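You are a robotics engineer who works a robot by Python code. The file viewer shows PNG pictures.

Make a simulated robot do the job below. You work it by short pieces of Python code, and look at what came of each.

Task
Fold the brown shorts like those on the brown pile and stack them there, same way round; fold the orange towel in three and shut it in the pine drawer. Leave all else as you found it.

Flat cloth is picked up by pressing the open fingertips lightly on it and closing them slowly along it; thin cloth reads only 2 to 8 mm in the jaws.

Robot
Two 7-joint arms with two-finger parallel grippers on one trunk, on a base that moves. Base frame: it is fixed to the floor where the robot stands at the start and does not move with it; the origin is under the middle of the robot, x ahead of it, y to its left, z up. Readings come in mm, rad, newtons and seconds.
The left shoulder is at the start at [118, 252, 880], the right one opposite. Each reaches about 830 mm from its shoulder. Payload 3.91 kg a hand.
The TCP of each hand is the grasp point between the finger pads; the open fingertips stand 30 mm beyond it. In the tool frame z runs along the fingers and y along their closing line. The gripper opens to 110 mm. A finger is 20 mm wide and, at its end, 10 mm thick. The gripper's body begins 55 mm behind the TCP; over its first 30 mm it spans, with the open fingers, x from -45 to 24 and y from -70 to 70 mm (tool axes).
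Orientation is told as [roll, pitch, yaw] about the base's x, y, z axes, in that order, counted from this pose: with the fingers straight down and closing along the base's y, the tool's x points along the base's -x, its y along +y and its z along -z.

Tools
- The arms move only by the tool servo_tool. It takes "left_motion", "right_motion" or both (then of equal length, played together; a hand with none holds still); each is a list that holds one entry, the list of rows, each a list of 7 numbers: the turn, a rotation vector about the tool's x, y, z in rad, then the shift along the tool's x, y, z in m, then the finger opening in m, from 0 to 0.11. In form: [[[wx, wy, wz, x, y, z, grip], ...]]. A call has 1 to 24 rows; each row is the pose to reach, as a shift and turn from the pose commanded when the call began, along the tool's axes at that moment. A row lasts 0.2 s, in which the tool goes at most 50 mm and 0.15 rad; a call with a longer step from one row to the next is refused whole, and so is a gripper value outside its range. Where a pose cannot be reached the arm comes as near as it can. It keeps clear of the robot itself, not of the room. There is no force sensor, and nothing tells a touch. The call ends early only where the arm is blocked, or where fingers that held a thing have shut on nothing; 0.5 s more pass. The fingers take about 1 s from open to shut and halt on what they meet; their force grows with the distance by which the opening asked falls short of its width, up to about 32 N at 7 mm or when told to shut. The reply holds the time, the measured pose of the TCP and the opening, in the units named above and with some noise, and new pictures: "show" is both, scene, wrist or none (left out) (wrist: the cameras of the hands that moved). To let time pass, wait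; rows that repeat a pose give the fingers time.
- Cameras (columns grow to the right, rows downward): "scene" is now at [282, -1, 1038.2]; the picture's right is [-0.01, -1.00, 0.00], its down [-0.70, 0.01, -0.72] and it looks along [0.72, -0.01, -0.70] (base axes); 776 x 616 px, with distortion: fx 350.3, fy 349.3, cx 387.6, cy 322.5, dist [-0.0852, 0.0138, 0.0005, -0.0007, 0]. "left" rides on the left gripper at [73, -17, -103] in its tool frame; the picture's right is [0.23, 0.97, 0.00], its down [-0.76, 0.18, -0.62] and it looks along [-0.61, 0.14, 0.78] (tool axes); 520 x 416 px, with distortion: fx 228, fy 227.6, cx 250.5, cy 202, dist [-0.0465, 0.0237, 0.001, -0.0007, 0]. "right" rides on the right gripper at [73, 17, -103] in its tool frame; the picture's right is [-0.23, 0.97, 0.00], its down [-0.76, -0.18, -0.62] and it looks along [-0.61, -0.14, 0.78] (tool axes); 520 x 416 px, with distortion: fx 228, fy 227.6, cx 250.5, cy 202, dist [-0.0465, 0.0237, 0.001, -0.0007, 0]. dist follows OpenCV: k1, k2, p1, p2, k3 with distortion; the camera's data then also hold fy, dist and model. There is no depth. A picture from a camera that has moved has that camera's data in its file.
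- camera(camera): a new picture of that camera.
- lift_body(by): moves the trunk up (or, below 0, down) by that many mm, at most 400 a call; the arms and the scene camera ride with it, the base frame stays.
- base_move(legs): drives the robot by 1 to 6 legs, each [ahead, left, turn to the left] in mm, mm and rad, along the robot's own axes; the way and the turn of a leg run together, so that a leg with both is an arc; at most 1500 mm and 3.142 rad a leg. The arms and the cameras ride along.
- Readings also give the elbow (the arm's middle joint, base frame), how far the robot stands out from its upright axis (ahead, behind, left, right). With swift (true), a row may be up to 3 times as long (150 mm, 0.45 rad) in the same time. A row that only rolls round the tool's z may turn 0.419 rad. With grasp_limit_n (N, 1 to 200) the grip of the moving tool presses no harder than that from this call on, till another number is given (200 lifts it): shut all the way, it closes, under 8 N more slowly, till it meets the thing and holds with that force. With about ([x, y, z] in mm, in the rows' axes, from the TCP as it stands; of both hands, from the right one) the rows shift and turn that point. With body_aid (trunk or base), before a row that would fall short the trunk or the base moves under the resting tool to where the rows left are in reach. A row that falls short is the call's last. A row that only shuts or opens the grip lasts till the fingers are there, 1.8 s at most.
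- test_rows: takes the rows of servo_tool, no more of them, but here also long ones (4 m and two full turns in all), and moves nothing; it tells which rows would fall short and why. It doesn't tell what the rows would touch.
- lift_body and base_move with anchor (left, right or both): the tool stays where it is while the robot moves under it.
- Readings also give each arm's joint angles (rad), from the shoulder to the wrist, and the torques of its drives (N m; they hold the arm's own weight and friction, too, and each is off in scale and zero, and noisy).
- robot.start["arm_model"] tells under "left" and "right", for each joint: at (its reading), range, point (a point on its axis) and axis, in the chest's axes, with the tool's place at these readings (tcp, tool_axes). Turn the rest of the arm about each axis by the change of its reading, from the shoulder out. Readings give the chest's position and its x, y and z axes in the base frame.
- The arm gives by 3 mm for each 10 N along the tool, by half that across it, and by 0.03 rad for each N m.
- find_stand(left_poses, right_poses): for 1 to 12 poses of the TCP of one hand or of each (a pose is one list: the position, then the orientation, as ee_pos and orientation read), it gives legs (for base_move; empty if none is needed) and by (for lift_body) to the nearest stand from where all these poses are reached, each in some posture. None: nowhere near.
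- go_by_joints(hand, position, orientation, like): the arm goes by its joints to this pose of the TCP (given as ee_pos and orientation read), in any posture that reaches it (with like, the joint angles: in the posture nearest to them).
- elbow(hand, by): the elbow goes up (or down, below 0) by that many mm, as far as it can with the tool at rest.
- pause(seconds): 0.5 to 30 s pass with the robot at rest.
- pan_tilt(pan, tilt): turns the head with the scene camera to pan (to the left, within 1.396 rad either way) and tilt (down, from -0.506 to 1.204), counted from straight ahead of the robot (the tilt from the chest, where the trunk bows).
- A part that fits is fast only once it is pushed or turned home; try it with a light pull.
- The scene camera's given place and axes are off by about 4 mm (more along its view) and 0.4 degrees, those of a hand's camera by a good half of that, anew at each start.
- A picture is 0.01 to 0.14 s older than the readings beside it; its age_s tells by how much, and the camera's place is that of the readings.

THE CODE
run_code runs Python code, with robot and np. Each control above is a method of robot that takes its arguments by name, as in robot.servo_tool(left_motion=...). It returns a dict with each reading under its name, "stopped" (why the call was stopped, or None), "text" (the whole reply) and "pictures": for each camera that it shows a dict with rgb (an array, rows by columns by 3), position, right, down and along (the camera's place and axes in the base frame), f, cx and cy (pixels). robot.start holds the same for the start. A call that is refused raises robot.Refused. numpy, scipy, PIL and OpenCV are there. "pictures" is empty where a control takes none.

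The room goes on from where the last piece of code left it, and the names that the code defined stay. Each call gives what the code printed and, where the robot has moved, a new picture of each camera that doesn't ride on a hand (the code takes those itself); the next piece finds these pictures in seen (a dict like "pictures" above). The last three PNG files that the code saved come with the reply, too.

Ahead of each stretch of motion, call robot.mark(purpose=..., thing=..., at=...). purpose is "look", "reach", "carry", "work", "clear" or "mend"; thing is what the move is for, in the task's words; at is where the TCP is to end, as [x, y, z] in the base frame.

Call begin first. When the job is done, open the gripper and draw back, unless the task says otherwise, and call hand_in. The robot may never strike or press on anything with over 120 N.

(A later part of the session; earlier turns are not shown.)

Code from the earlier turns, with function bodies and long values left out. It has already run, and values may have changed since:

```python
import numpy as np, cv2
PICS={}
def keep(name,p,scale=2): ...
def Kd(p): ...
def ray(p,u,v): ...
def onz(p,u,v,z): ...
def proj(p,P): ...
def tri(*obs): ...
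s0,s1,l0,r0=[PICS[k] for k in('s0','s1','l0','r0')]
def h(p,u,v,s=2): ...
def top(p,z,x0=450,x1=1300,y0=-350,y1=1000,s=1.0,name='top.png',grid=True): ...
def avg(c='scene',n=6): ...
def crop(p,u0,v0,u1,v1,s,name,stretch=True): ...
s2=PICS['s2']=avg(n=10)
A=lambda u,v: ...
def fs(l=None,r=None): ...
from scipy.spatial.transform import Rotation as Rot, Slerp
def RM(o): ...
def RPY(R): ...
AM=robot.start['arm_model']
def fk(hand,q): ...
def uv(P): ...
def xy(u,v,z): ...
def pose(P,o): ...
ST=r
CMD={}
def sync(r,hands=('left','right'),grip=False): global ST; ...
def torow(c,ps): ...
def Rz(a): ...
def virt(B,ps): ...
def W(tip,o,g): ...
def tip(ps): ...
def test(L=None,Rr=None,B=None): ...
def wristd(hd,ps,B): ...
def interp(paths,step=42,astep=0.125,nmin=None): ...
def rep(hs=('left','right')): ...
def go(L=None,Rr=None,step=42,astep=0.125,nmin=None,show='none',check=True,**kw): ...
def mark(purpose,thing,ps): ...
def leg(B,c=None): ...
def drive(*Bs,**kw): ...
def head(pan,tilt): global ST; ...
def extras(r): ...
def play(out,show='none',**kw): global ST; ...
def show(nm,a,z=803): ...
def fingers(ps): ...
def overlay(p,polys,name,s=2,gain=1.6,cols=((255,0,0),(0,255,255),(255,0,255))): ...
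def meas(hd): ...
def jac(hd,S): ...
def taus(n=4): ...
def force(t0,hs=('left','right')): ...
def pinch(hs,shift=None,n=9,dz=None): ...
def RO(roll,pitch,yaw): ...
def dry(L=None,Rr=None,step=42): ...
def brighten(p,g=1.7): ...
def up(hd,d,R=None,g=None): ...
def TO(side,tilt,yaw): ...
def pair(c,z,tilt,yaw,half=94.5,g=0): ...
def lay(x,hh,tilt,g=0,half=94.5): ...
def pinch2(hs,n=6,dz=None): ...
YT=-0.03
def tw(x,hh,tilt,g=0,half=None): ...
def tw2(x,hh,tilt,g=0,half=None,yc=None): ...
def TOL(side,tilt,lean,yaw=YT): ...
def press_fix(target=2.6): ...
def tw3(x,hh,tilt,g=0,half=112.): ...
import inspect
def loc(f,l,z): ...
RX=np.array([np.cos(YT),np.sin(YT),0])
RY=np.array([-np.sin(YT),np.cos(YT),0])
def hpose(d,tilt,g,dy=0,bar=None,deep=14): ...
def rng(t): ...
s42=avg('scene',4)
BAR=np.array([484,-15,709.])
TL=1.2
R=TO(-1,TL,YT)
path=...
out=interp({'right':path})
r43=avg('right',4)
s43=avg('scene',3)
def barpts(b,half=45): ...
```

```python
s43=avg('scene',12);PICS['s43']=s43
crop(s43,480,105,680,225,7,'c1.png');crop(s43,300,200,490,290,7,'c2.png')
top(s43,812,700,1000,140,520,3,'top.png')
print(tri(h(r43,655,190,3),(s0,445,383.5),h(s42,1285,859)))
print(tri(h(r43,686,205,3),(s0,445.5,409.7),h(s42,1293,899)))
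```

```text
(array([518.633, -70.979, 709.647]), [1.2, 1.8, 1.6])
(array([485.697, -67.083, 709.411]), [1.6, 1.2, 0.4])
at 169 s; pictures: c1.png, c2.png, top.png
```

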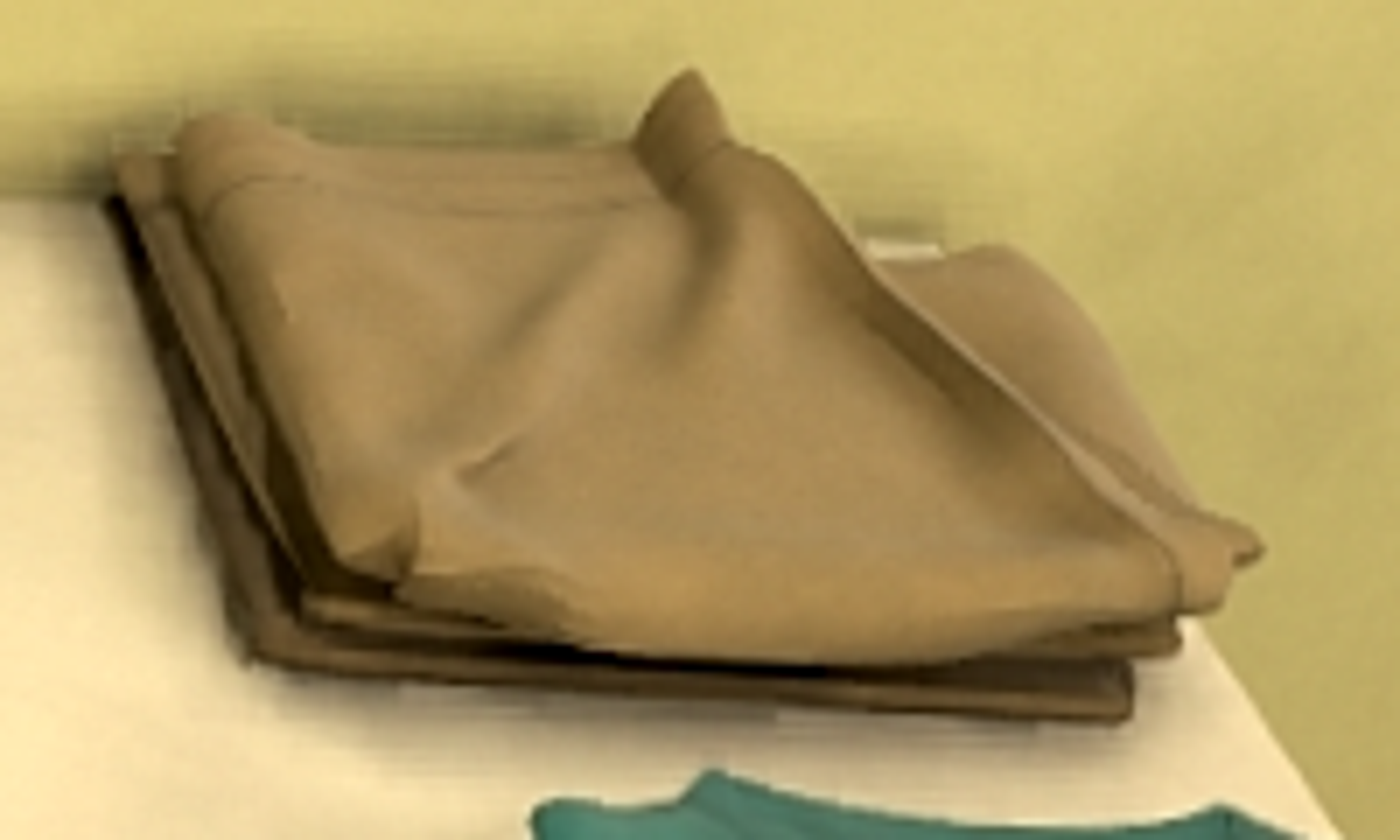

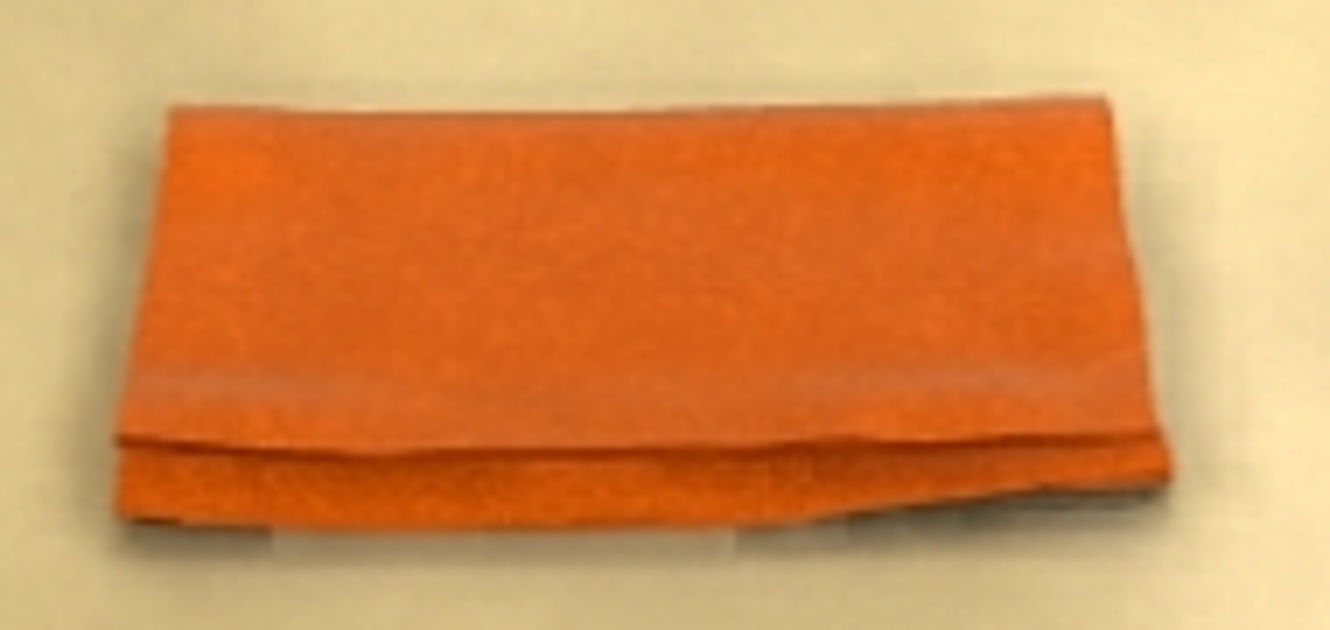

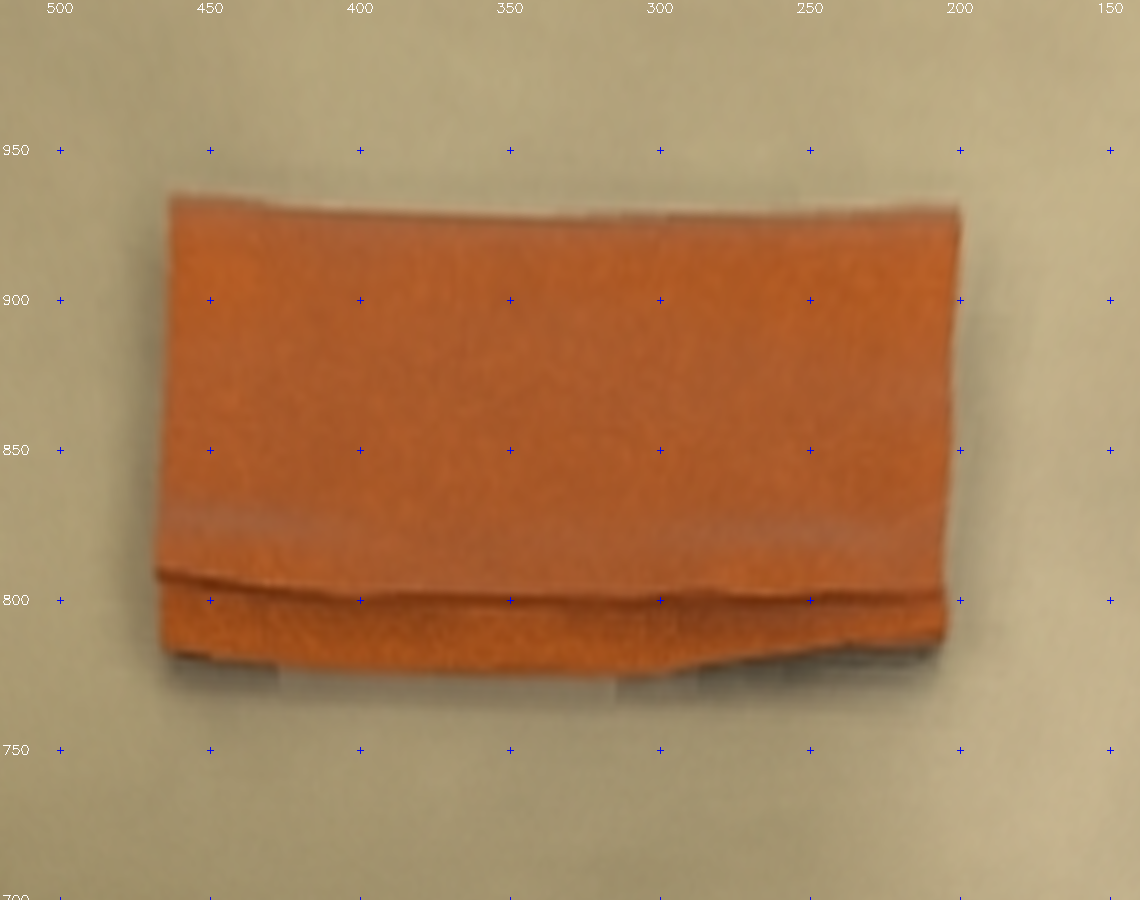

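```python
BAR=np.array([484,-15,711.5])
g1=hpose(0,TL,34,deep=17)
mark('reach','pine drawer',g1)
go(None,[g1],step=24)
play({'right':[(g1[0],g1[1],0)]},grasp_limit_n=200)
r44=avg('right',3);PICS['r44']=r44
overlay(r44,[[barpts(BAR)],fingers(meas('right'))],'r44.png',s=2)
T0=taus()
```

```text
t 169.9 right tip [502.  -15.6 703.8] err [ 2.2 -0.3 -1.4] rpy [-1.194 -0.004  1.543] grip 34.0 elbow [286.1, -209.8, 1019.2] q [1.063, 1.339, -2.032, 2.171, -1.147, -1.307, 0.733] tau [2.4, 9.3, 2.18, 3.74, -0.72, -0.63, -0.17]
t 170.6 right tip [502.1 -15.6 703.6] err [ 2.3 -0.3 -1.5] rpy [-1.193  0.002  1.545] grip 9.6 elbow [286.1, -209.8, 1019.2] q [1.063, 1.339, -2.03, 2.171, -1.145, -1.306, 0.726] tau [3.31, 8.69, 2.36, 3.91, -0.99, -1.04, 0.04]
at 171 s; pictures: scene, r44.png
```

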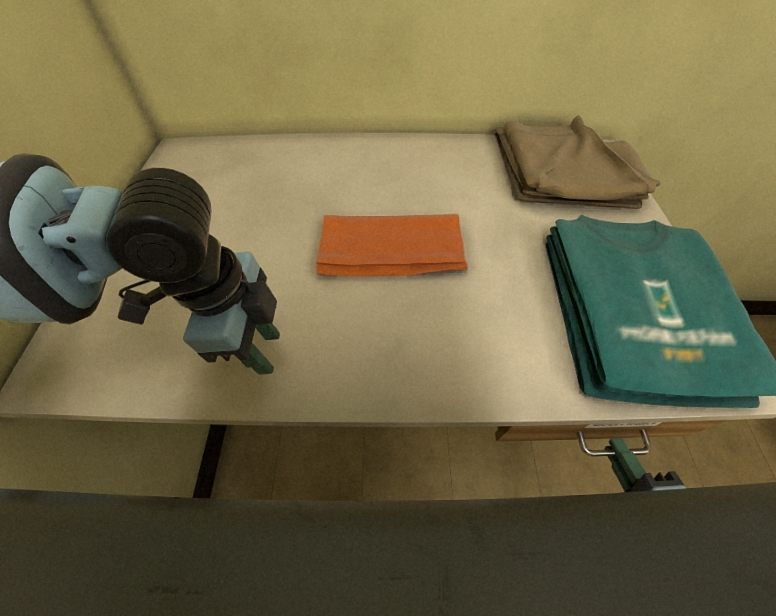

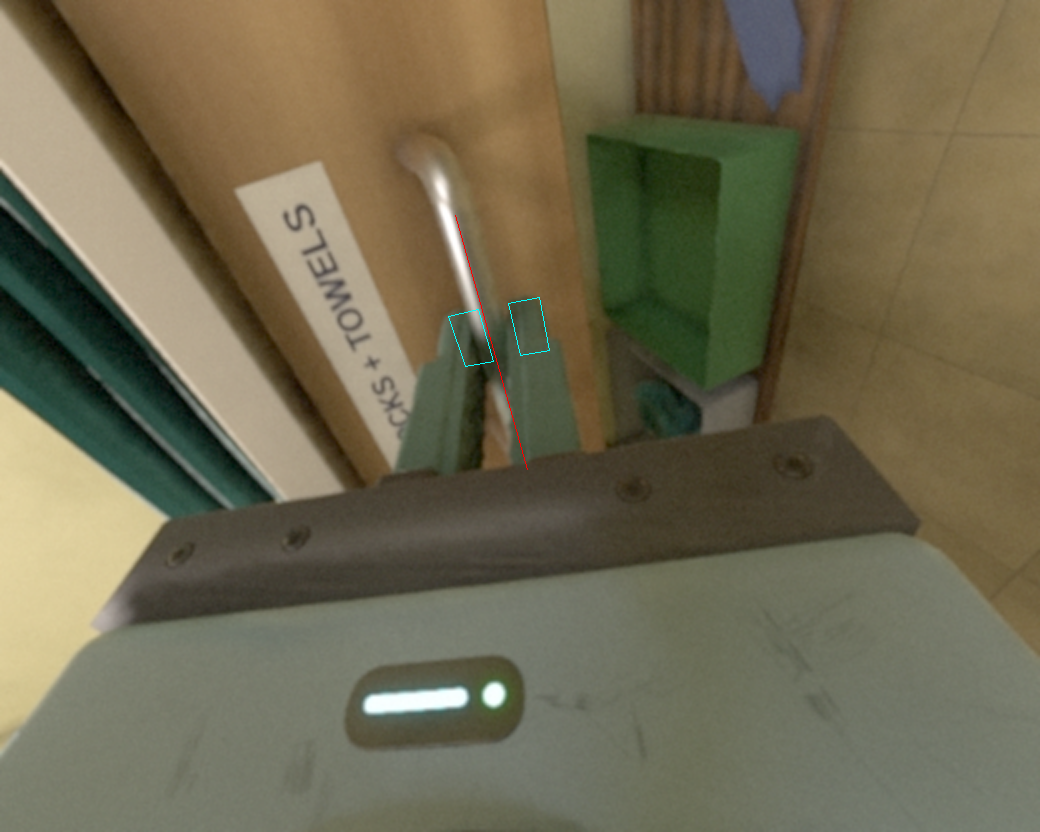

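```python
G0=CMD['right']
def dpose(d): return (G0[0]-d*RX,G0[1],0)
ds=[4,12,25,43,65,88,111,132,150,163,170]
print(test(None,[dpose(d) for d in ds]))
mark('work','pine drawer',dpose(170))
play({'right':[dpose(d) for d in ds]})
force(T0,('right',))
s45=avg('scene',4);keep('s45',s45)
r45=avg('right',3);keep('r45',r45)
```

```text
every row is in reach
t 173.2 right tip [332.4  -8.3 704.7] err [ 2.5  1.9 -0.6] rpy [-1.199  0.005  1.548] grip 9.6 elbow [239.9, -202.9, 991.9] q [0.6, 1.281, -2.089, 2.108, -1.497, -1.689, 0.775] tau [-3.93, 11.84, -2.65, 2.53, -0.33, -1.8, 0.29]
right F on tip [17.4  5.3 -5.4] Fz only 8.8
at 173 s; pictures: scene, s45.png, r45.png
```

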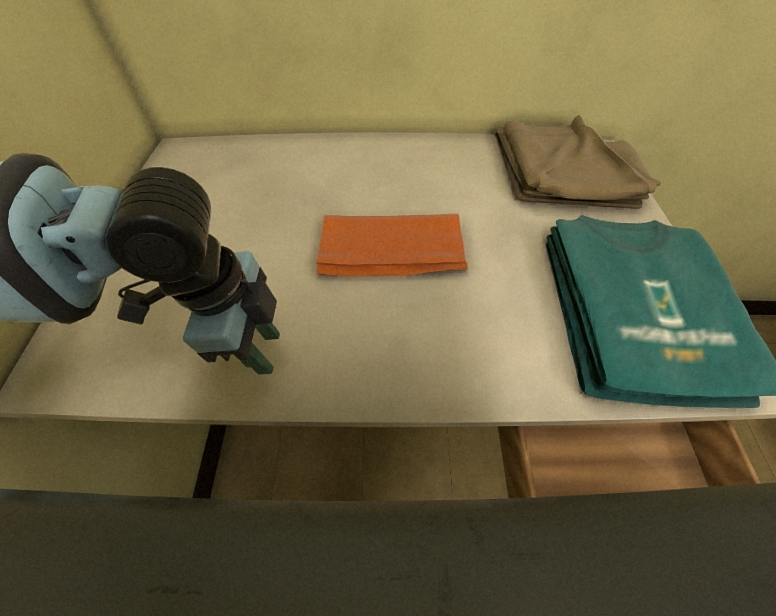

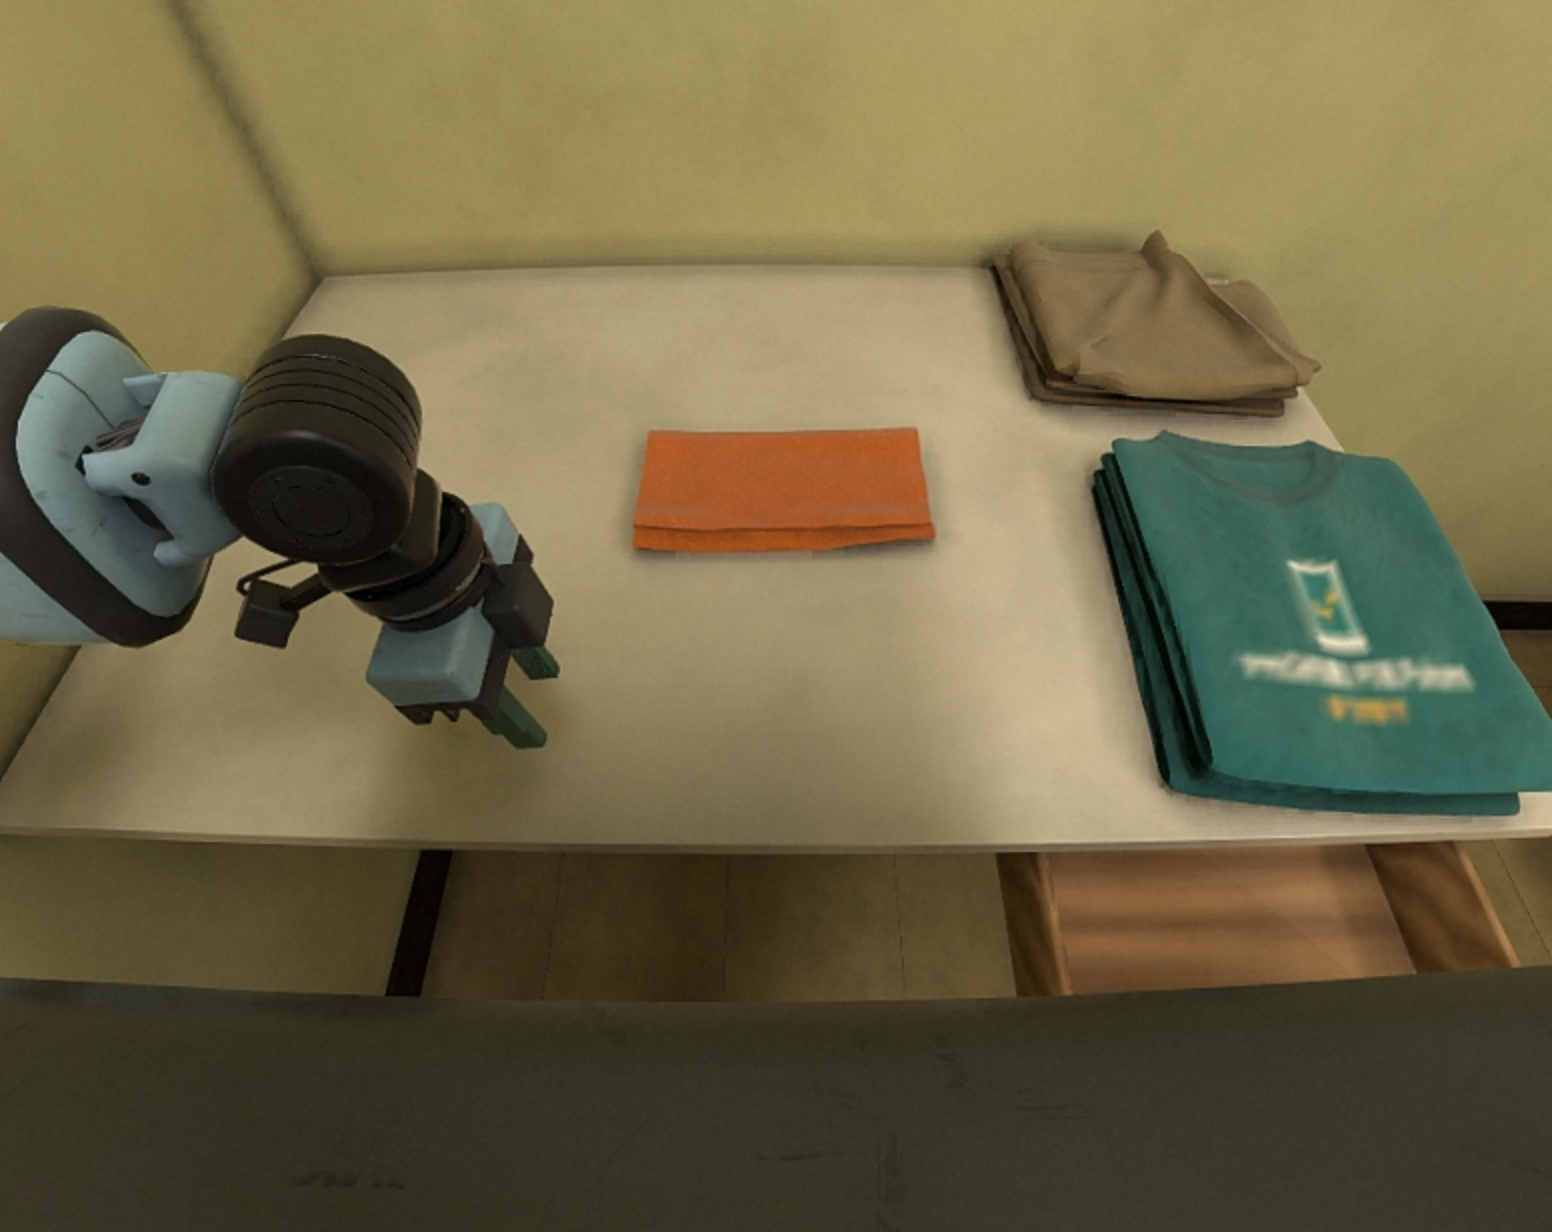

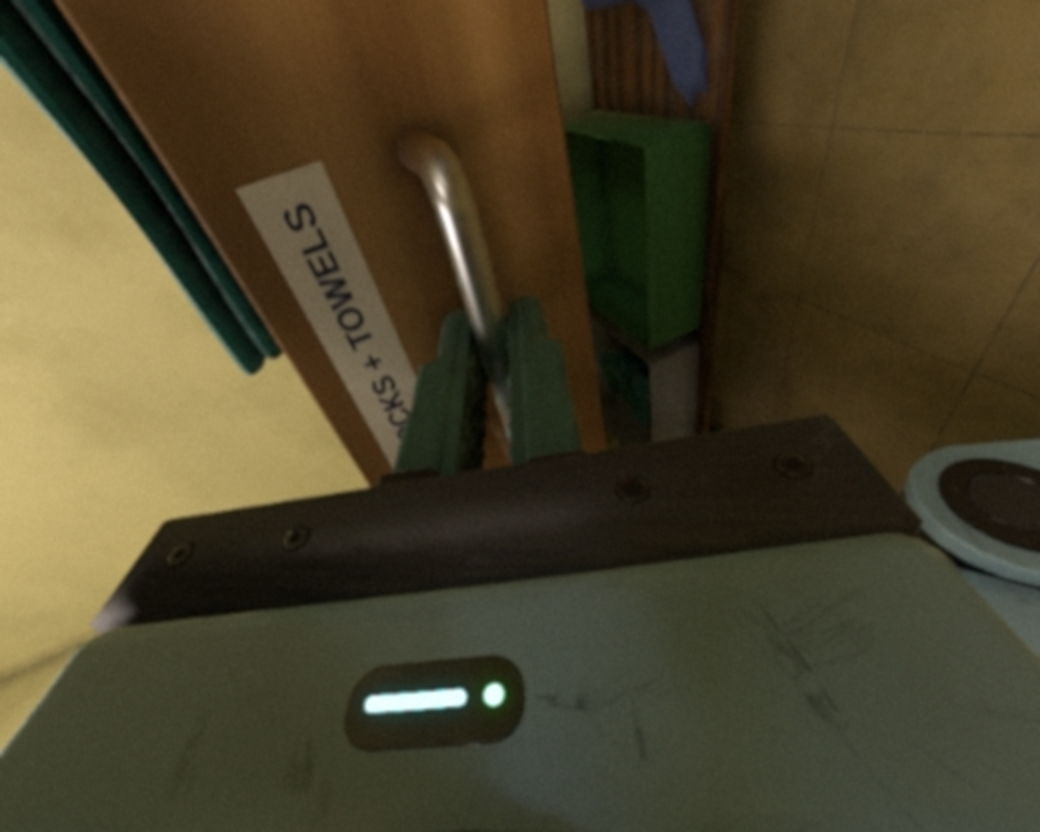

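```python
ds=[178,191,205,219,233,246,258,266,270]
print(test(None,[dpose(d) for d in ds]))
mark('work','pine drawer',dpose(270))
play({'right':[dpose(d) for d in ds]},grasp_limit_n=20)
s46=avg('scene',4);PICS['s46']=s46;crop(s46,480,405,776,505,5,'c1.png')
r46=avg('right',3);PICS['r46']=r46;overlay(r46,[fingers(meas('right'))],'r46.png')
```

```text
every row is in reach
t 175.4 right tip [233.   -4.2 705.1] err [ 3.1  3.  -0.2] rpy [-1.199  0.004  1.548] grip 9.6 elbow [191.1, -187.1, 968.9] q [0.227, 1.18, -1.957, 1.941, -1.653, -1.857, 0.798] tau [-7.79, 12.22, -4.24, 1.77, -0.04, -2.42, 0.29]
at 175 s; pictures: scene, c1.png, r46.png
```

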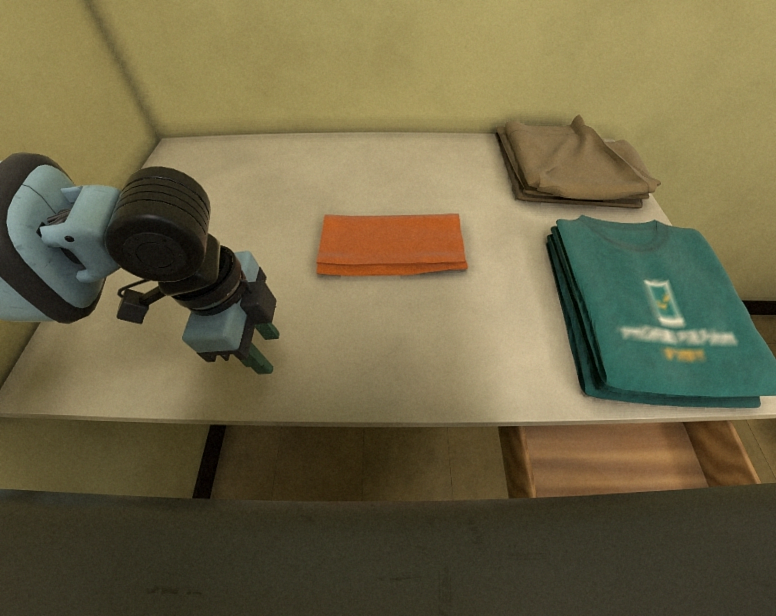

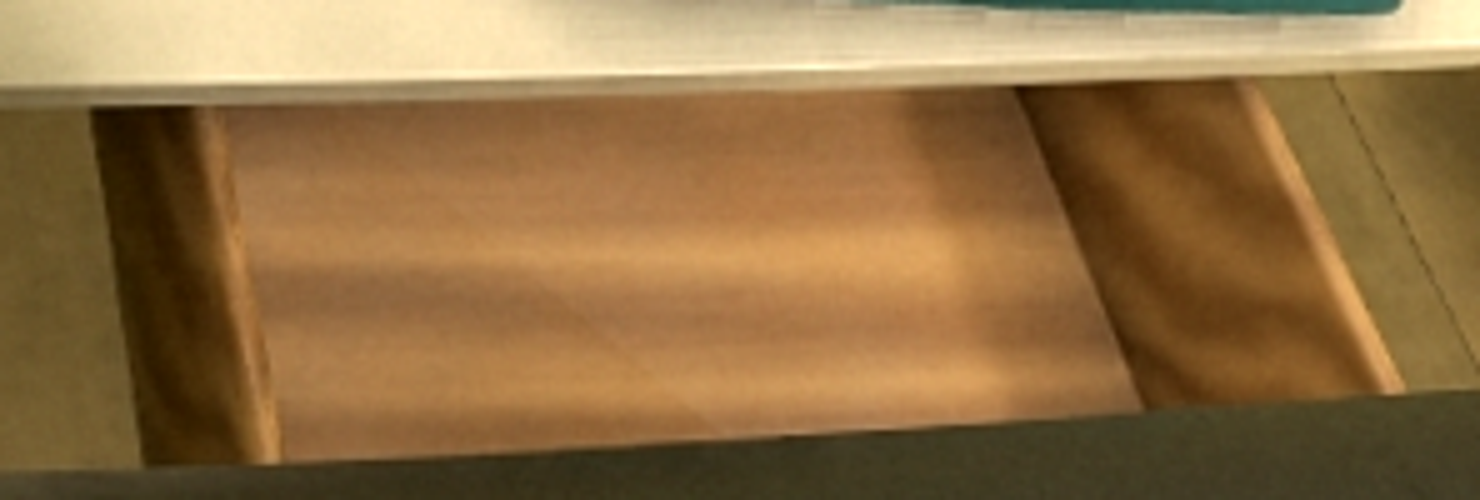

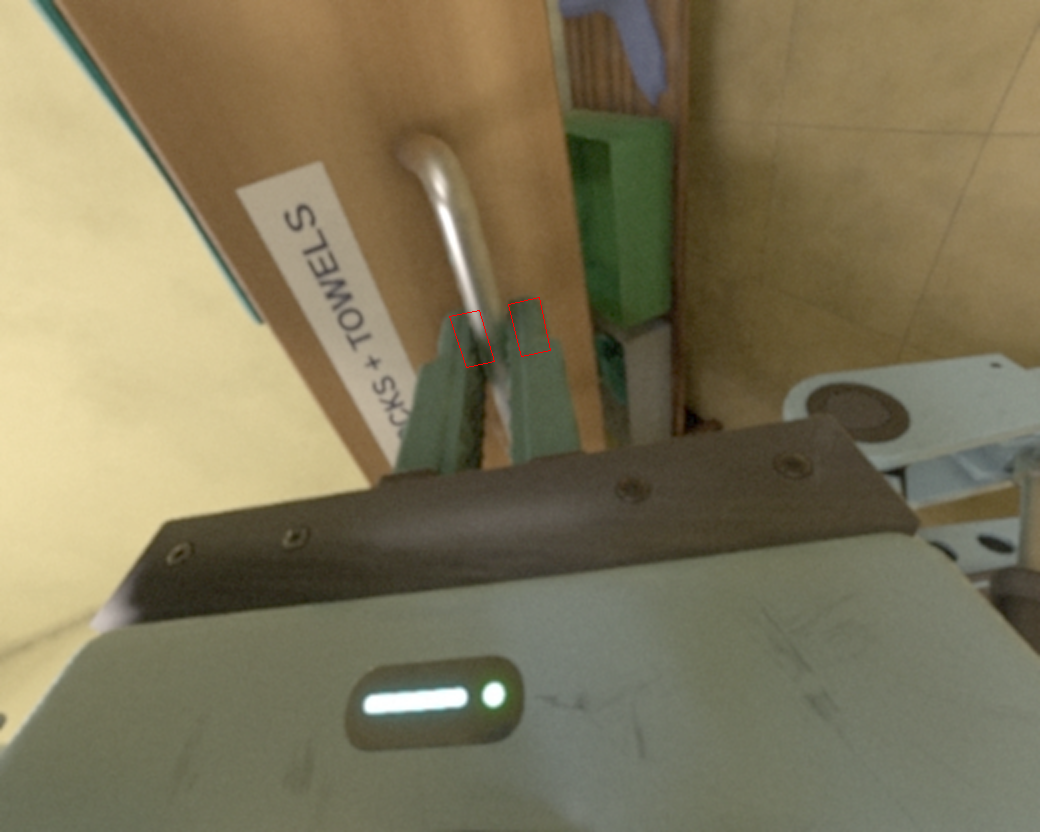

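```python
def cc(u,v): return (s46,480+(u+.5)/5-.5,405+(v+.5)/5-.5)
def lat(P): return float((P-np.array([519,-15,0]))@RY)
for z in (664,674,684,740,750,760,770):
    print(z,[round(np.mean([lat(onz(*cc(*a),z)),lat(onz(*cc(*b),z))]),1) for a,b in [((92,110),(145,462)),((192,108),(258,460)),((222,108),(282,460)),((1015,88),(1145,408)),((1232,82),(1383,392)),((1255,80),(1408,390))]])
# top edge of the front, from the hand camera
def onx(p,u,v,x0):
    o,r=ray(p,u,v);return o+r*((x0-o@RX)/(r@RX))
x0=np.array([519,-15,0])@RX-269
for uv in [(60,0),(368,484),(550,0),(603,450)]: print(onx(*h(r46,*uv),x0).round(1))
for uv in [(450,692),(1141,704),(503,808),(1083,817)]: print('s0',onx(*h(s0,*uv),x0+269).round(1))
```

```text
664 [np.float64(174.4), np.float64(138.0), np.float64(128.7), np.float64(-176.1), np.float64(-268.0), np.float64(-278.1)]
674 [np.float64(177.6), np.float64(141.8), np.float64(132.7), np.float64(-167.1), np.float64(-257.5), np.float64(-267.4)]
684 [np.float64(180.8), np.float64(145.6), np.float64(136.6), np.float64(-158.2), np.float64(-247.0), np.float64(-256.7)]
740 [np.float64(198.7), np.float64(166.9), np.float64(158.8), np.float64(-107.8), np.float64(-188.1), np.float64(-196.9)]
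750 [np.float64(201.9), np.float64(170.7), np.float64(162.7), np.float64(-98.8), np.float64(-177.6), np.float64(-186.2)]
760 [np.float64(205.1), np.float64(174.5), np.float64(166.7), np.float64(-89.8), np.float64(-167.1), np.float64(-175.6)]
770 [np.float64(208.3), np.float64(178.3), np.float64(170.6), np.float64(-80.8), np.float64(-156.6), np.float64(-164.9)]
[ 247.2 -105.4  772.5]
[251.7  47.2 770.9]
[247.8 -85.8 663.7]
[253.   88.5 665. ]
s0 [524.4 165.8 771.8]
s0 [ 513.6 -193.3  769.7]
s0 [524.5 168.  662.6]
s0 [ 513.6 -196.3  662.1]
at 175 s; pictures: none, as the robot has not moved
```

```python
Bc=ST['robot x, y, heading']
D=305
print('pull',rng(test(None,[dpose(d) for d in (285,305)])))
R12=G0[1]
t0=tip(dpose(D))
pathR=[W(t0-42*R12[:,2],R12,36),W((150,-75,805),TOL(-1,0.95,0.1),30),W((310,-110,850),TOL(-1,0.55,0.28),15),W((480,-55,890),TOL(-1,0.2,0.25),0),W((650,90,905),TOL(-1,0.15,0.08),0),W((848,237,850),TO(-1,0.22,YT),0)]
out=interp({'right':[dpose(D)]+pathR})
print([(tuple(tip(ps).round().astype(int).tolist()),wristd('right',ps,Bc)) for ps in out['right']])
print(dry(None,[dpose(D)]+pathR))
# slide
sl=[pair((850-d*RX[0],332-d*RX[1]),810,0.22*(1-d/306),YT,95,0) for d in range(0,307,51)]
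print('slide',rng(test([a for a,b in sl],[b for a,b in sl])))
# edge grasp from further back
for B in [(20,360,YT),(60,350,YT)]:
    gs=[pair((380,345),850,0.3,YT,95,30),pair((440,343),825,1.0,YT,95,70),pair((515,341),805,1.35,YT,95,70),pair((470,342),870,1.0,YT,95,0),pair((420,343),900,0.55,YT,95,0)]
    print('edge',B,rng(test([a for a,b in gs],[b for a,b in gs],B)))
B=(20,0,YT)
ly=[pair((420,-12),900,0.55,YT,95,0),pair((460,-13),790,0.55,YT,95,0),pair((420,-12),730,0.55,YT,95,0),pair((375,-10),690,0.55,YT,95,0),pair((350,-10),760,0.3,YT,95,30),pair((380,-10),830,0.2,YT,95,30)]
print('lay',rng(test([a for a,b in ly],[b for a,b in ly],B)),[wristd('right',b,B) for a,b in ly])
```

```text
pull ok
[((191, -6, 706), 436), ((156, -5, 721), 447), ((153, -21, 747), 421), ((152, -52, 781), 399), ((150, -75, 805), 386), ((163, -87, 818), 367), ((197, -98, 828), 339), ((241, -105, 837), 312), ((286, -110, 845), 293), ((323, -109, 853), 281), ((358, -104, 863), 270), ((393, -93, 872), 263), ((428, -80, 880), 264), ((461, -64, 887), 273), ((493, -49, 892), 285), ((523, -29, 895), 291), ((552, -4, 899), 299), ((580, 23, 902), 311), ((607, 51, 904), 329), ((636, 78, 905), 352), ((665, 102, 905), 378), ((695, 126, 901), 405), ((726, 149, 895), 434), ((756, 171, 887), 465), ((786, 194, 876), 497), ((817, 216, 864), 530), ((848, 237, 850), 564)]
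(27, 'right hand would fall short: row 13, 14, 15, 16, 17, 18, 19, 20, 21, 22, 23, 24 (row 13: joint 2, 4, 7 at its end (1 is at the shoulder); short by 67.0 mm and 0.105 rad; another posture of the arm reaches the last pose; with body_')
slide ('right hand would fall short: row 1, 2, 3, 4, 5, 6, 7 ', '(row 1: joint 4 at its end (1 is at the shoulder); short by 504.0 mm and 0.716 rad; another posture ')
edge (20, 360, -0.03) ('right hand would fall short: row 1, 2, 3, 4, 5 ', '(row 1: joint 4 at its end (1 is at the shoulder); short by 319.0 mm and 0.628 rad; another posture ')
edge (60, 350, -0.03) ('left hand would fall short: row 1, 2, 3, 4, 5 ', '(row 1: joint 4 at its end (1 is at the shoulder); short by 14.0 mm and 0.035 rad; the last pose is ')
lay ('right hand would fall short: row 1, 2, 3, 4, 5, 6 ', '(row 1: joint 4 at its end (1 is at the shoulder); short by 354.0 mm and 0.471 rad; another posture ') [268, 329, 331, 331, 289, 301]
at 175 s; pictures: scene
```

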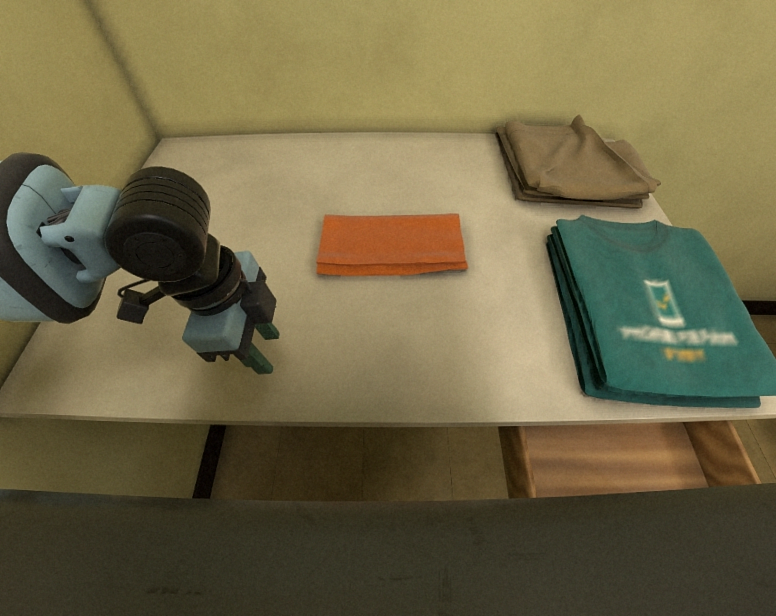

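```python
end=[W((562,30,905),TO(-1,0.1,YT),0),W((848,237,850),TO(-1,0.22,YT),0)]
st=[dpose(D),W(t0-42*R12[:,2],R12,36)]
c_={
'a':[W((165,-50,805),TOL(-1,1.1,0.1),30),W((320,-60,800),TOL(-1,0.9,0.2),15),W((435,-62,800),TOL(-1,0.45,0.25),0),W((458,-65,855),TOL(-1,0.1,0.2),0)],
'b':[W((165,-75,805),TOL(-1,1.1,0.1),30),W((330,-120,810),TOL(-1,0.8,0.2),15),W((450,-120,850),TOL(-1,0.4,0.2),0),W((500,-70,890),TOL(-1,0.15,0.15),0)],
'c':[W((165,-75,805),TOL(-1,1.1,0.1),30),W((330,-130,820),TOL(-1,0.7,0.3),15),W((450,-130,870),TOL(-1,0.3,0.3),0),W((520,-60,895),TOL(-1,0.1,0.2),0)],
'd':[W((165,-60,805),TOL(-1,1.1,0.0),30),W((330,-100,800),TOL(-1,0.6,0.0),15),W((440,-120,830),TOL(-1,0.15,0.0),0),W((500,-70,890),TOL(-1,0.0,0.0),0)],
'e':[W((165,-75,805),TOL(-1,1.1,0.1),30),W((340,-160,830),TOL(-1,0.8,0.1),15),W((480,-170,885),TOL(-1,0.5,0.1),0),W((600,-100,905),TOL(-1,0.3,0.1),0)],
}
for k,pp in c_.items():
    full=st+pp+(end if k!='e' else [W((720,60,905),TO(-1,0.2,YT),0),end[1]])
    out=interp({'right':full})
    print(k,min(wristd('right',ps,Bc) for ps in out['right']),dry(None,full))
```

```text
a 252 (28, 'right hand would fall short: row 10, 11, 12, 13, 14, 15, 16, 17, 18, 19, 20, 21, 22, 23, 24 (row 10: joint 4 at its end (1 is at the shoulder); short by 61.0 mm and 0.244 rad; another posture of the arm reaches the last pose; with')
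b 284 (29, 'right hand would fall short: row 13, 14, 15, 16, 17, 18, 19, 20, 22, 23, 24 (row 13: joint 2, 7 at its end (1 is at the shoulder); short by 46.0 mm and 0.122 rad; another posture of the arm reaches the last pose; with body_aid the')
c 297 (28, 'right hand would fall short: row 12, 13, 14, 15, 16, 17, 18, 19, 20, 21, 22, 23, 24 (row 12: joint 2, 7 at its end (1 is at the shoulder); short by 11.0 mm and 0.035 rad; another posture of the arm reaches the last pose; with body')
d 243 (28, 'right hand would fall short: row 8, 9, 10, 11, 12, 13, 14, 15, 16, 17, 18, 19, 20, 21, 22, 23, 24 (row 8: joint 4 at its end (1 is at the shoulder); short by 10.0 mm and 0.017 rad; another posture of the arm reaches the last pose;')
e 302 (29, 'right hand would fall short: row 13, 14, 15, 16, 17, 18, 19, 20, 21, 22, 23, 24 (row 13: joint 2, 7 at its end (1 is at the shoulder); short by 5.0 mm and 0.017 rad; another posture of the arm reaches the last pose; with body_aid ')
at 175 s; pictures: scene
```

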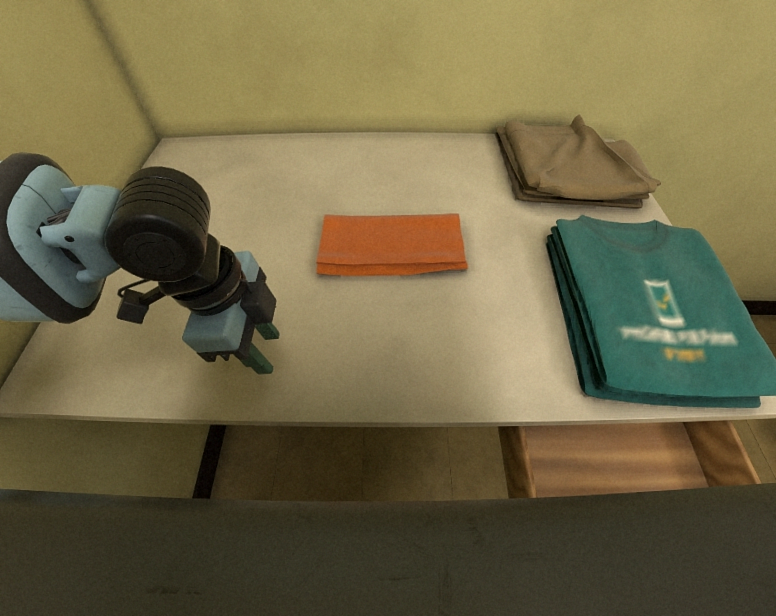

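```python
rep()
print(ST['robot x, y, heading'],tip(CMD['right']).round(1),CMD['right'][2])
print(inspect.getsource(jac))
print({k:np.round(v,3).tolist() if not isinstance(v,dict) else v for k,v in AM['right'].items()})
c_={
'f':[W((165,-85,805),TOL(-1,1.1,0.1),30),W((340,-190,830),TOL(-1,0.85,0.1),15),W((490,-200,885),TOL(-1,0.6,0.1),0),W((620,-120,905),TOL(-1,0.4,0.1),0)],
'g':[W((165,-75,805),TOL(-1,1.2,0.1),30),W((360,-120,830),TOL(-1,1.15,0.1),15),W((520,-120,900),TOL(-1,0.95,0.1),0),W((660,-50,915),TOL(-1,0.6,0.1),0)],
'h':[W((165,-75,805),TOL(-1,1.0,0.3),30),W((320,-110,820),TOL(-1,0.6,0.5),15),W((450,-90,870),TOL(-1,0.25,0.5),0),W((560,-20,900),TOL(-1,0.1,0.35),0)],
'i':[W((165,-85,805),TOL(-1,0.9,0.1),30),W((300,-180,810),TOL(-1,0.4,0.1),15),W((440,-170,860),TOL(-1,0.1,0.1),0),W((560,-70,900),TOL(-1,0.0,0.1),0)],
}
for k,pp in c_.items():
    full=st+pp+[W((730,80,905),TO(-1,0.25,YT),0),end[1]]
    out=interp({'right':full})
    print(k,min(wristd('right',ps,Bc) for ps in out['right']),dry(None,full))
```

```text
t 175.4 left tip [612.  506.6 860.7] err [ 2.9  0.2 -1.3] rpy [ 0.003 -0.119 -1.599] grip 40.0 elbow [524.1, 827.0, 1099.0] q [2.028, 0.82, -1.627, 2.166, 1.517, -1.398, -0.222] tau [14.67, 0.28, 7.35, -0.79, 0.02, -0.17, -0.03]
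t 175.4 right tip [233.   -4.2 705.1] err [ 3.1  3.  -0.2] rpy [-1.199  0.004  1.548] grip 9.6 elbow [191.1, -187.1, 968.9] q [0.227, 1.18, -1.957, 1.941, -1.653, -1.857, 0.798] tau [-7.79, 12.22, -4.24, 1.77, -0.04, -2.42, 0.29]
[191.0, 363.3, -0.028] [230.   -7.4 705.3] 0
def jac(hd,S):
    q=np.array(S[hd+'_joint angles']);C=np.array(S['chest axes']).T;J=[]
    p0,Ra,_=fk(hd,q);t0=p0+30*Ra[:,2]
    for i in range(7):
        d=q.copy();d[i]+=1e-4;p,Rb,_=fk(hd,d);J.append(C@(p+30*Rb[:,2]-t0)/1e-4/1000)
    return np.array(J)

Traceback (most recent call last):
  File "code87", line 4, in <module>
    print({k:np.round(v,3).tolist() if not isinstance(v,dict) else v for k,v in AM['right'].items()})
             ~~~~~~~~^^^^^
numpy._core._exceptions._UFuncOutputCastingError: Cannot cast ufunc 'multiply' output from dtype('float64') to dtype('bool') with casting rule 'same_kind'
at 175 s; pictures: none, as the robot has not moved
```

```python
c_={
'f':[W((165,-85,805),TOL(-1,1.1,0.1),30),W((340,-190,830),TOL(-1,0.85,0.1),15),W((490,-200,885),TOL(-1,0.6,0.1),0),W((620,-120,905),TOL(-1,0.4,0.1),0)],
'g':[W((165,-75,805),TOL(-1,1.2,0.1),30),W((360,-120,830),TOL(-1,1.15,0.1),15),W((520,-120,900),TOL(-1,0.95,0.1),0),W((660,-50,915),TOL(-1,0.6,0.1),0)],
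'h':[W((165,-75,805),TOL(-1,1.0,0.3),30),W((320,-110,820),TOL(-1,0.6,0.5),15),W((450,-90,870),TOL(-1,0.25,0.5),0),W((560,-20,900),TOL(-1,0.1,0.35),0)],
'i':[W((165,-85,805),TOL(-1,0.9,0.1),30),W((300,-180,810),TOL(-1,0.4,0.1),15),W((440,-170,860),TOL(-1,0.1,0.1),0),W((560,-70,900),TOL(-1,0.0,0.1),0)],
}
for k,pp in c_.items():
    full=st+pp+[W((730,80,905),TO(-1,0.25,YT),0),end[1]]
    out=interp({'right':full})
    print(k,min(wristd('right',ps,Bc) for ps in out['right']),dry(None,full))
```

```text
f 332 (30, 'right hand would fall short: row 15, 16, 17, 18, 19, 20, 21, 22 (row 15: joint 2, 7 at its end (1 is at the shoulder); short by 55.0 mm and 0.07 rad; another posture of the arm reaches the last pose; with body_aid the robot looks ')
g 262 (29, 'right hand would fall short: row 22, 23, 24 (row 22: joint 2 at its end (1 is at the shoulder); short by 15.0 mm and 0.0 rad; another posture of the arm reaches the last pose; with body_aid the robot looks for a place from which t')
h 323 (27, 'right hand would fall short: row 13, 14, 15, 16, 17, 18, 19, 20, 21, 22, 23, 24 (row 13: joint 2, 7 at its end (1 is at the shoulder); short by 59.0 mm and 0.105 rad; another posture of the arm reaches the last pose; with body_aid')
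i 319 (29, 'right hand would fall short: row 12, 13, 14, 15, 16, 17, 18, 19, 20, 21, 22, 23, 24 (row 12: joint 2, 7 at its end (1 is at the shoulder); short by 32.0 mm and 0.052 rad; another posture of the arm reaches the last pose; with body')
at 175 s; pictures: scene
```

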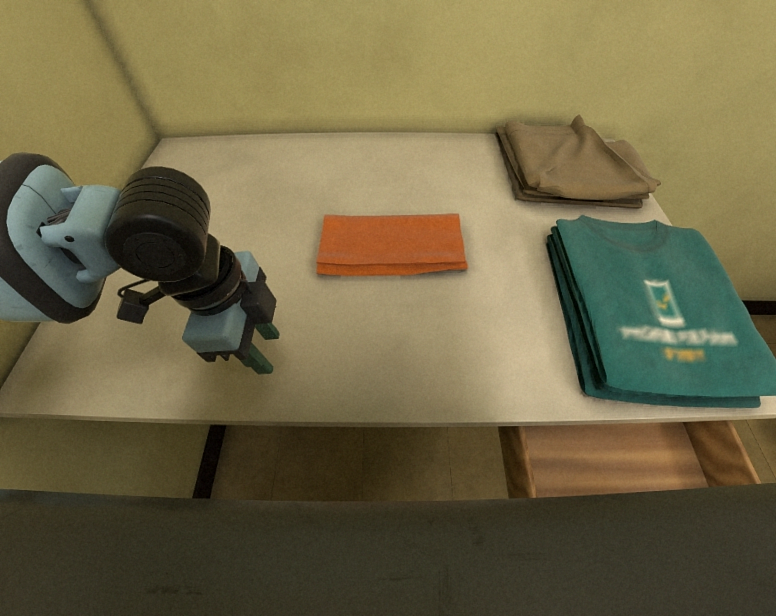

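```python
from scipy.optimize import least_squares
def chestT(S=None):
    S=ST if S is None else S
    return np.array(S['chest axes']).T,np.array(S['chest position'])
def fkw(hd,q,S=None):
    C,o=chestT(S);p,R,pts=fk(hd,q);return C@p+o,C@R,[C@x+o for x in pts]
def ik(hd,ps,q0,S=None,w=0.5):
    rg=np.array(AM[hd]['range'])
    def f(q):
        p,R,_=fkw(hd,q,S);return np.r_[p-ps[0],200*Rot.from_matrix(R.T@ps[1]).as_rotvec(),w*(q-q0)]
    r=least_squares(f,np.clip(q0,rg[:,0]+.02,rg[:,1]-.02),bounds=(rg[:,0]+.01,rg[:,1]-.01));return r.x,float(np.linalg.norm(r.fun[:6]))
qn=np.array(ST['right_joint angles'])
print(fkw('right',qn)[0],ST['right_ee_pos'],np.round(fkw('right',qn)[2]))
A=W((150,-30,815),TO(-1,1.15,YT),20)
qa,e=ik('right',A,qn);print(qa.round(2),e)
E=W((845,237,870),TO(-1,0.3,YT),0)
for like in ([2.2,0.3,-1.7,1.0,1.5,-1.1,-0.1],[1.5,0.2,-0.8,1.0,0.8,-1.5,0.0],[1.2,0.0,-0.2,1.0,0.2,-1.5,0.0]):
    qe,e=ik('right',E,np.array(like));print('end',qe.round(2),round(e,1))
    for s in np.linspace(0,1,9):
        p,R,pts=fkw('right',qa+(qe-qa)*s);print('   ',(p+30*R[:,2]).round(),R[:,2].round(2),'elb',pts[3].round(),'wr',pts[5].round())
```

```text
[205.528  -3.45  716.097] [205.1, -3.5, 716.0] [[ 255.  179. 1112.]
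 [ 253.  109. 1112.]
 [ 240.   17. 1076.]
 [ 191. -186.  969.]
 [ 132. -141.  898.]
 [  29.    1.  785.]
 [  80.   -1.  765.]]
[-0.39  1.33 -1.66  2.02 -1.93 -2.    0.79] 0.004678958968220816
end [ 2.18  0.33 -1.84  1.31  1.47 -1.2  -0.55] 0.0
    [150. -30. 815.] [ 0.91 -0.03 -0.41] elb [ 157. -204. 1046.] wr [-51. -24. 905.]
    [197. -56. 703.] [ 0.86 -0.25 -0.44] elb [ 162. -188.  990.] wr [  7.  -1. 799.]
    [271. -76. 612.] [ 0.76 -0.46 -0.46] elb [ 195. -169.  936.] wr [104.  24. 713.]
    [367. -80. 550.] [ 0.62 -0.6  -0.51] elb [ 256. -146.  896.] wr [231.  53. 661.]
    [478. -62. 524.] [ 0.46 -0.66 -0.59] elb [ 335. -120.  883.] wr [377.  84. 654.]
    [595. -18. 541.] [ 0.33 -0.62 -0.71] elb [420. -90. 902.] wr [522. 118. 698.]
    [705.  50. 606.] [ 0.26 -0.48 -0.84] elb [497. -58. 956.] wr [648. 155. 791.]
    [794. 137. 719.] [ 0.25 -0.27 -0.93] elb [ 552.  -22. 1038.] wr [739. 196. 923.]
    [845. 237. 870.] [ 0.3  -0.01 -0.96] elb [ 573.   17. 1137.] wr [ 780.  239. 1080.]
end [ 1.69  0.27 -1.03  1.31  0.86 -1.66 -0.75] 0.0
    [150. -30. 815.] [ 0.91 -0.03 -0.41] elb [ 157. -204. 1046.] wr [-51. -24. 905.]
    [213. -57. 722.] [ 0.91 -0.27 -0.32] elb [ 155. -187.  991.] wr [ 14.   2. 793.]
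    [300. -81. 652.] [ 0.82 -0.51 -0.24] elb [ 179. -165.  937.] wr [119.  32. 706.]
    [398. -94. 608.] [ 0.66 -0.71 -0.23] elb [ 225. -140.  891.] wr [252.  63. 659.]
    [502. -85. 590.] [ 0.47 -0.82 -0.32] elb [ 291. -110.  863.] wr [398.  96. 660.]
    [609. -47. 600.] [ 0.32 -0.8  -0.5 ] elb [367. -78. 860.] wr [539. 130. 711.]
    [712.  23. 646.] [ 0.25 -0.65 -0.72] elb [444. -43. 884.] wr [658. 165. 805.]
    [798. 121. 736.] [ 0.26 -0.36 -0.89] elb [512.  -5. 934.] wr [741. 201. 933.]
    [845. 237. 870.] [ 0.3  -0.01 -0.96] elb [ 561.   35. 1005.] wr [ 780.  239. 1080.]
end [ 1.49  0.08 -0.6   1.31  0.44 -1.85 -0.99] 0.0
    [150. -30. 815.] [ 0.91 -0.03 -0.41] elb [ 157. -204. 1046.] wr [-51. -24. 905.]
    [222. -49. 730.] [ 0.93 -0.28 -0.26] elb [ 149. -183.  987.] wr [ 18.  12. 786.]
    [315. -67. 671.] [ 0.84 -0.53 -0.13] elb [ 167. -155.  927.] wr [131.  50. 699.]
    [416. -78. 638.] [ 0.66 -0.75 -0.09] elb [ 210. -123.  876.] wr [271.  87. 658.]
    [516. -71. 626.] [ 0.44 -0.88 -0.19] elb [272. -86. 842.] wr [419. 122. 668.]
    [616. -37. 636.] [ 0.27 -0.87 -0.41] elb [346. -45. 831.] wr [557. 155. 726.]
    [712.  27. 675.] [ 0.2  -0.71 -0.67] elb [422.  -2. 846.] wr [668. 184. 823.]
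    [795. 122. 751.] [ 0.23 -0.41 -0.88] elb [491.  44. 887.] wr [744. 211. 946.]
    [845. 237. 870.] [ 0.3  -0.01 -0.96] elb [544.  91. 948.] wr [ 780.  239. 1080.]
at 175 s; pictures: none, as the robot has not moved
```

```python
O0=np.array([519,-15,0.])
def room(P): P=np.atleast_2d(P)-O0;return np.stack([P@RX,P@RY,P[:,2]],1)   # x from the shut front, y from the drawer's middle
def boxes(d): return {'front':([-d,-182,662],[-d+19,182,772]),'wl':([-d,166,662],[60,176,762]),'wr':([-d,-176,662],[60,-166,762]),'floor':([-d,-176,662],[60,176,674]),
   'handle':([-d-41,-60,705],[-d,60,718]),'table':([-8,-232,772],[760,970,801]),'teal':([0,-225,800],[375,80,856])}
def handpts(ps):
    p,R,g=ps;L=[]
    for s in(1,-1):
        for z in(30,10,-15,-40):
            for x in(-10,10):
                for y in(0,10 if z>0 else 16): L.append((x,s*(g/2+y),z))
    for z in(-55,-75,-95,-115):
        for x in(-45,-10,24):
            for y in(-70,-35,0,35,70): L.append((x,y,z))
    for z in(-135,-160,-190,-220):
        for a in np.arange(8)*np.pi/4: L.append((50*np.cos(a),50*np.sin(a),z))
    for x in(55,95):
        for y in(-38,0,38):
            for z in(-85,-125): L.append((x,y,z))
    return p+np.array(L,float)@R.T
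def clearance(ps,d,skip=()):
    P=room(handpts(ps));o={}
    for k,(a,b) in boxes(d).items():
        if k in skip: continue
        o[k]=float(np.linalg.norm(np.maximum(np.maximum(np.array(a)-P,P-np.array(b)),0),axis=1).min())
    k=min(o,key=o.get);return round(o[k]),k
def vdry(hd,path,B,start=None):
    "dry run as from stand B; path in world coordinates"
    out=interp({hd:(start or [])+[virt(B,x) for x in path]})[hd]
    N=len(out);idx=sorted(set(np.linspace(0,N-1,min(N,24)).round().astype(int)))
    rows=[out[i] for i in idx];t=test(rows,None) if hd=='left' else test(None,rows)
    c=ST['robot x, y, heading'];M=Rz(B[2]-c[2])
    back=[(M@(x[0]-[c[0],c[1],0])+[B[0],B[1],0],M@x[1],x[2]) for x in out]
    return N,rng(t),min(clearance(x,D) for x in back[(4 if start else 0):]),min(wristd(hd,x,c) for x in out)
B2=(15,365,YT)
pre=W((455,246,825),TO(-1,1.35,YT),70);gr=W((515,244,806),TO(-1,1.35,YT),70)
c_={
'a':[W((150,0,800),TOL(-1,1.35,0.0),40),W((290,90,845),TO(-1,1.45,0.35),55),W((400,215,835),TO(-1,1.4,0.2),70)],
'b':[W((150,20,790),TO(-1,1.35,0.3),40),W((250,150,840),TO(-1,1.45,0.7),55),W((380,235,830),TO(-1,1.4,0.35),70)],
'c':[W((120,80,760),TO(-1,1.35,0.4),40),W((200,215,800),TO(-1,1.45,0.8),55),W((350,260,825),TO(-1,1.4,0.45),70)],
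'd':[W((150,-20,810),TO(-1,1.35,0.0),40),W((330,10,850),TO(-1,1.45,0.1),55),W((430,160,850),TO(-1,1.4,0.2),70)],
}
for k,pp in c_.items(): print(k,vdry('right',pp+[pre,gr],B2,st))
```

```text
a (19, ('right hand would fall short: row 12, 13, 14, 15 ', '(row 12: joint 4 at its end (1 is at the shoulder); short by 19.0 mm and 0.017 rad; another posture '), (11, 'table'), 247)
b (21, ('right hand would fall short: row 13 ', '(row 13: joint 4 at its end (1 is at the shoulder); short by 10.0 mm and 0.017 rad; another posture '), (6, 'front'), 251)
c (21, 'ok', (2, 'front'), 263)
d (21, 'ok', (11, 'table'), 259)
at 175 s; pictures: scene
```

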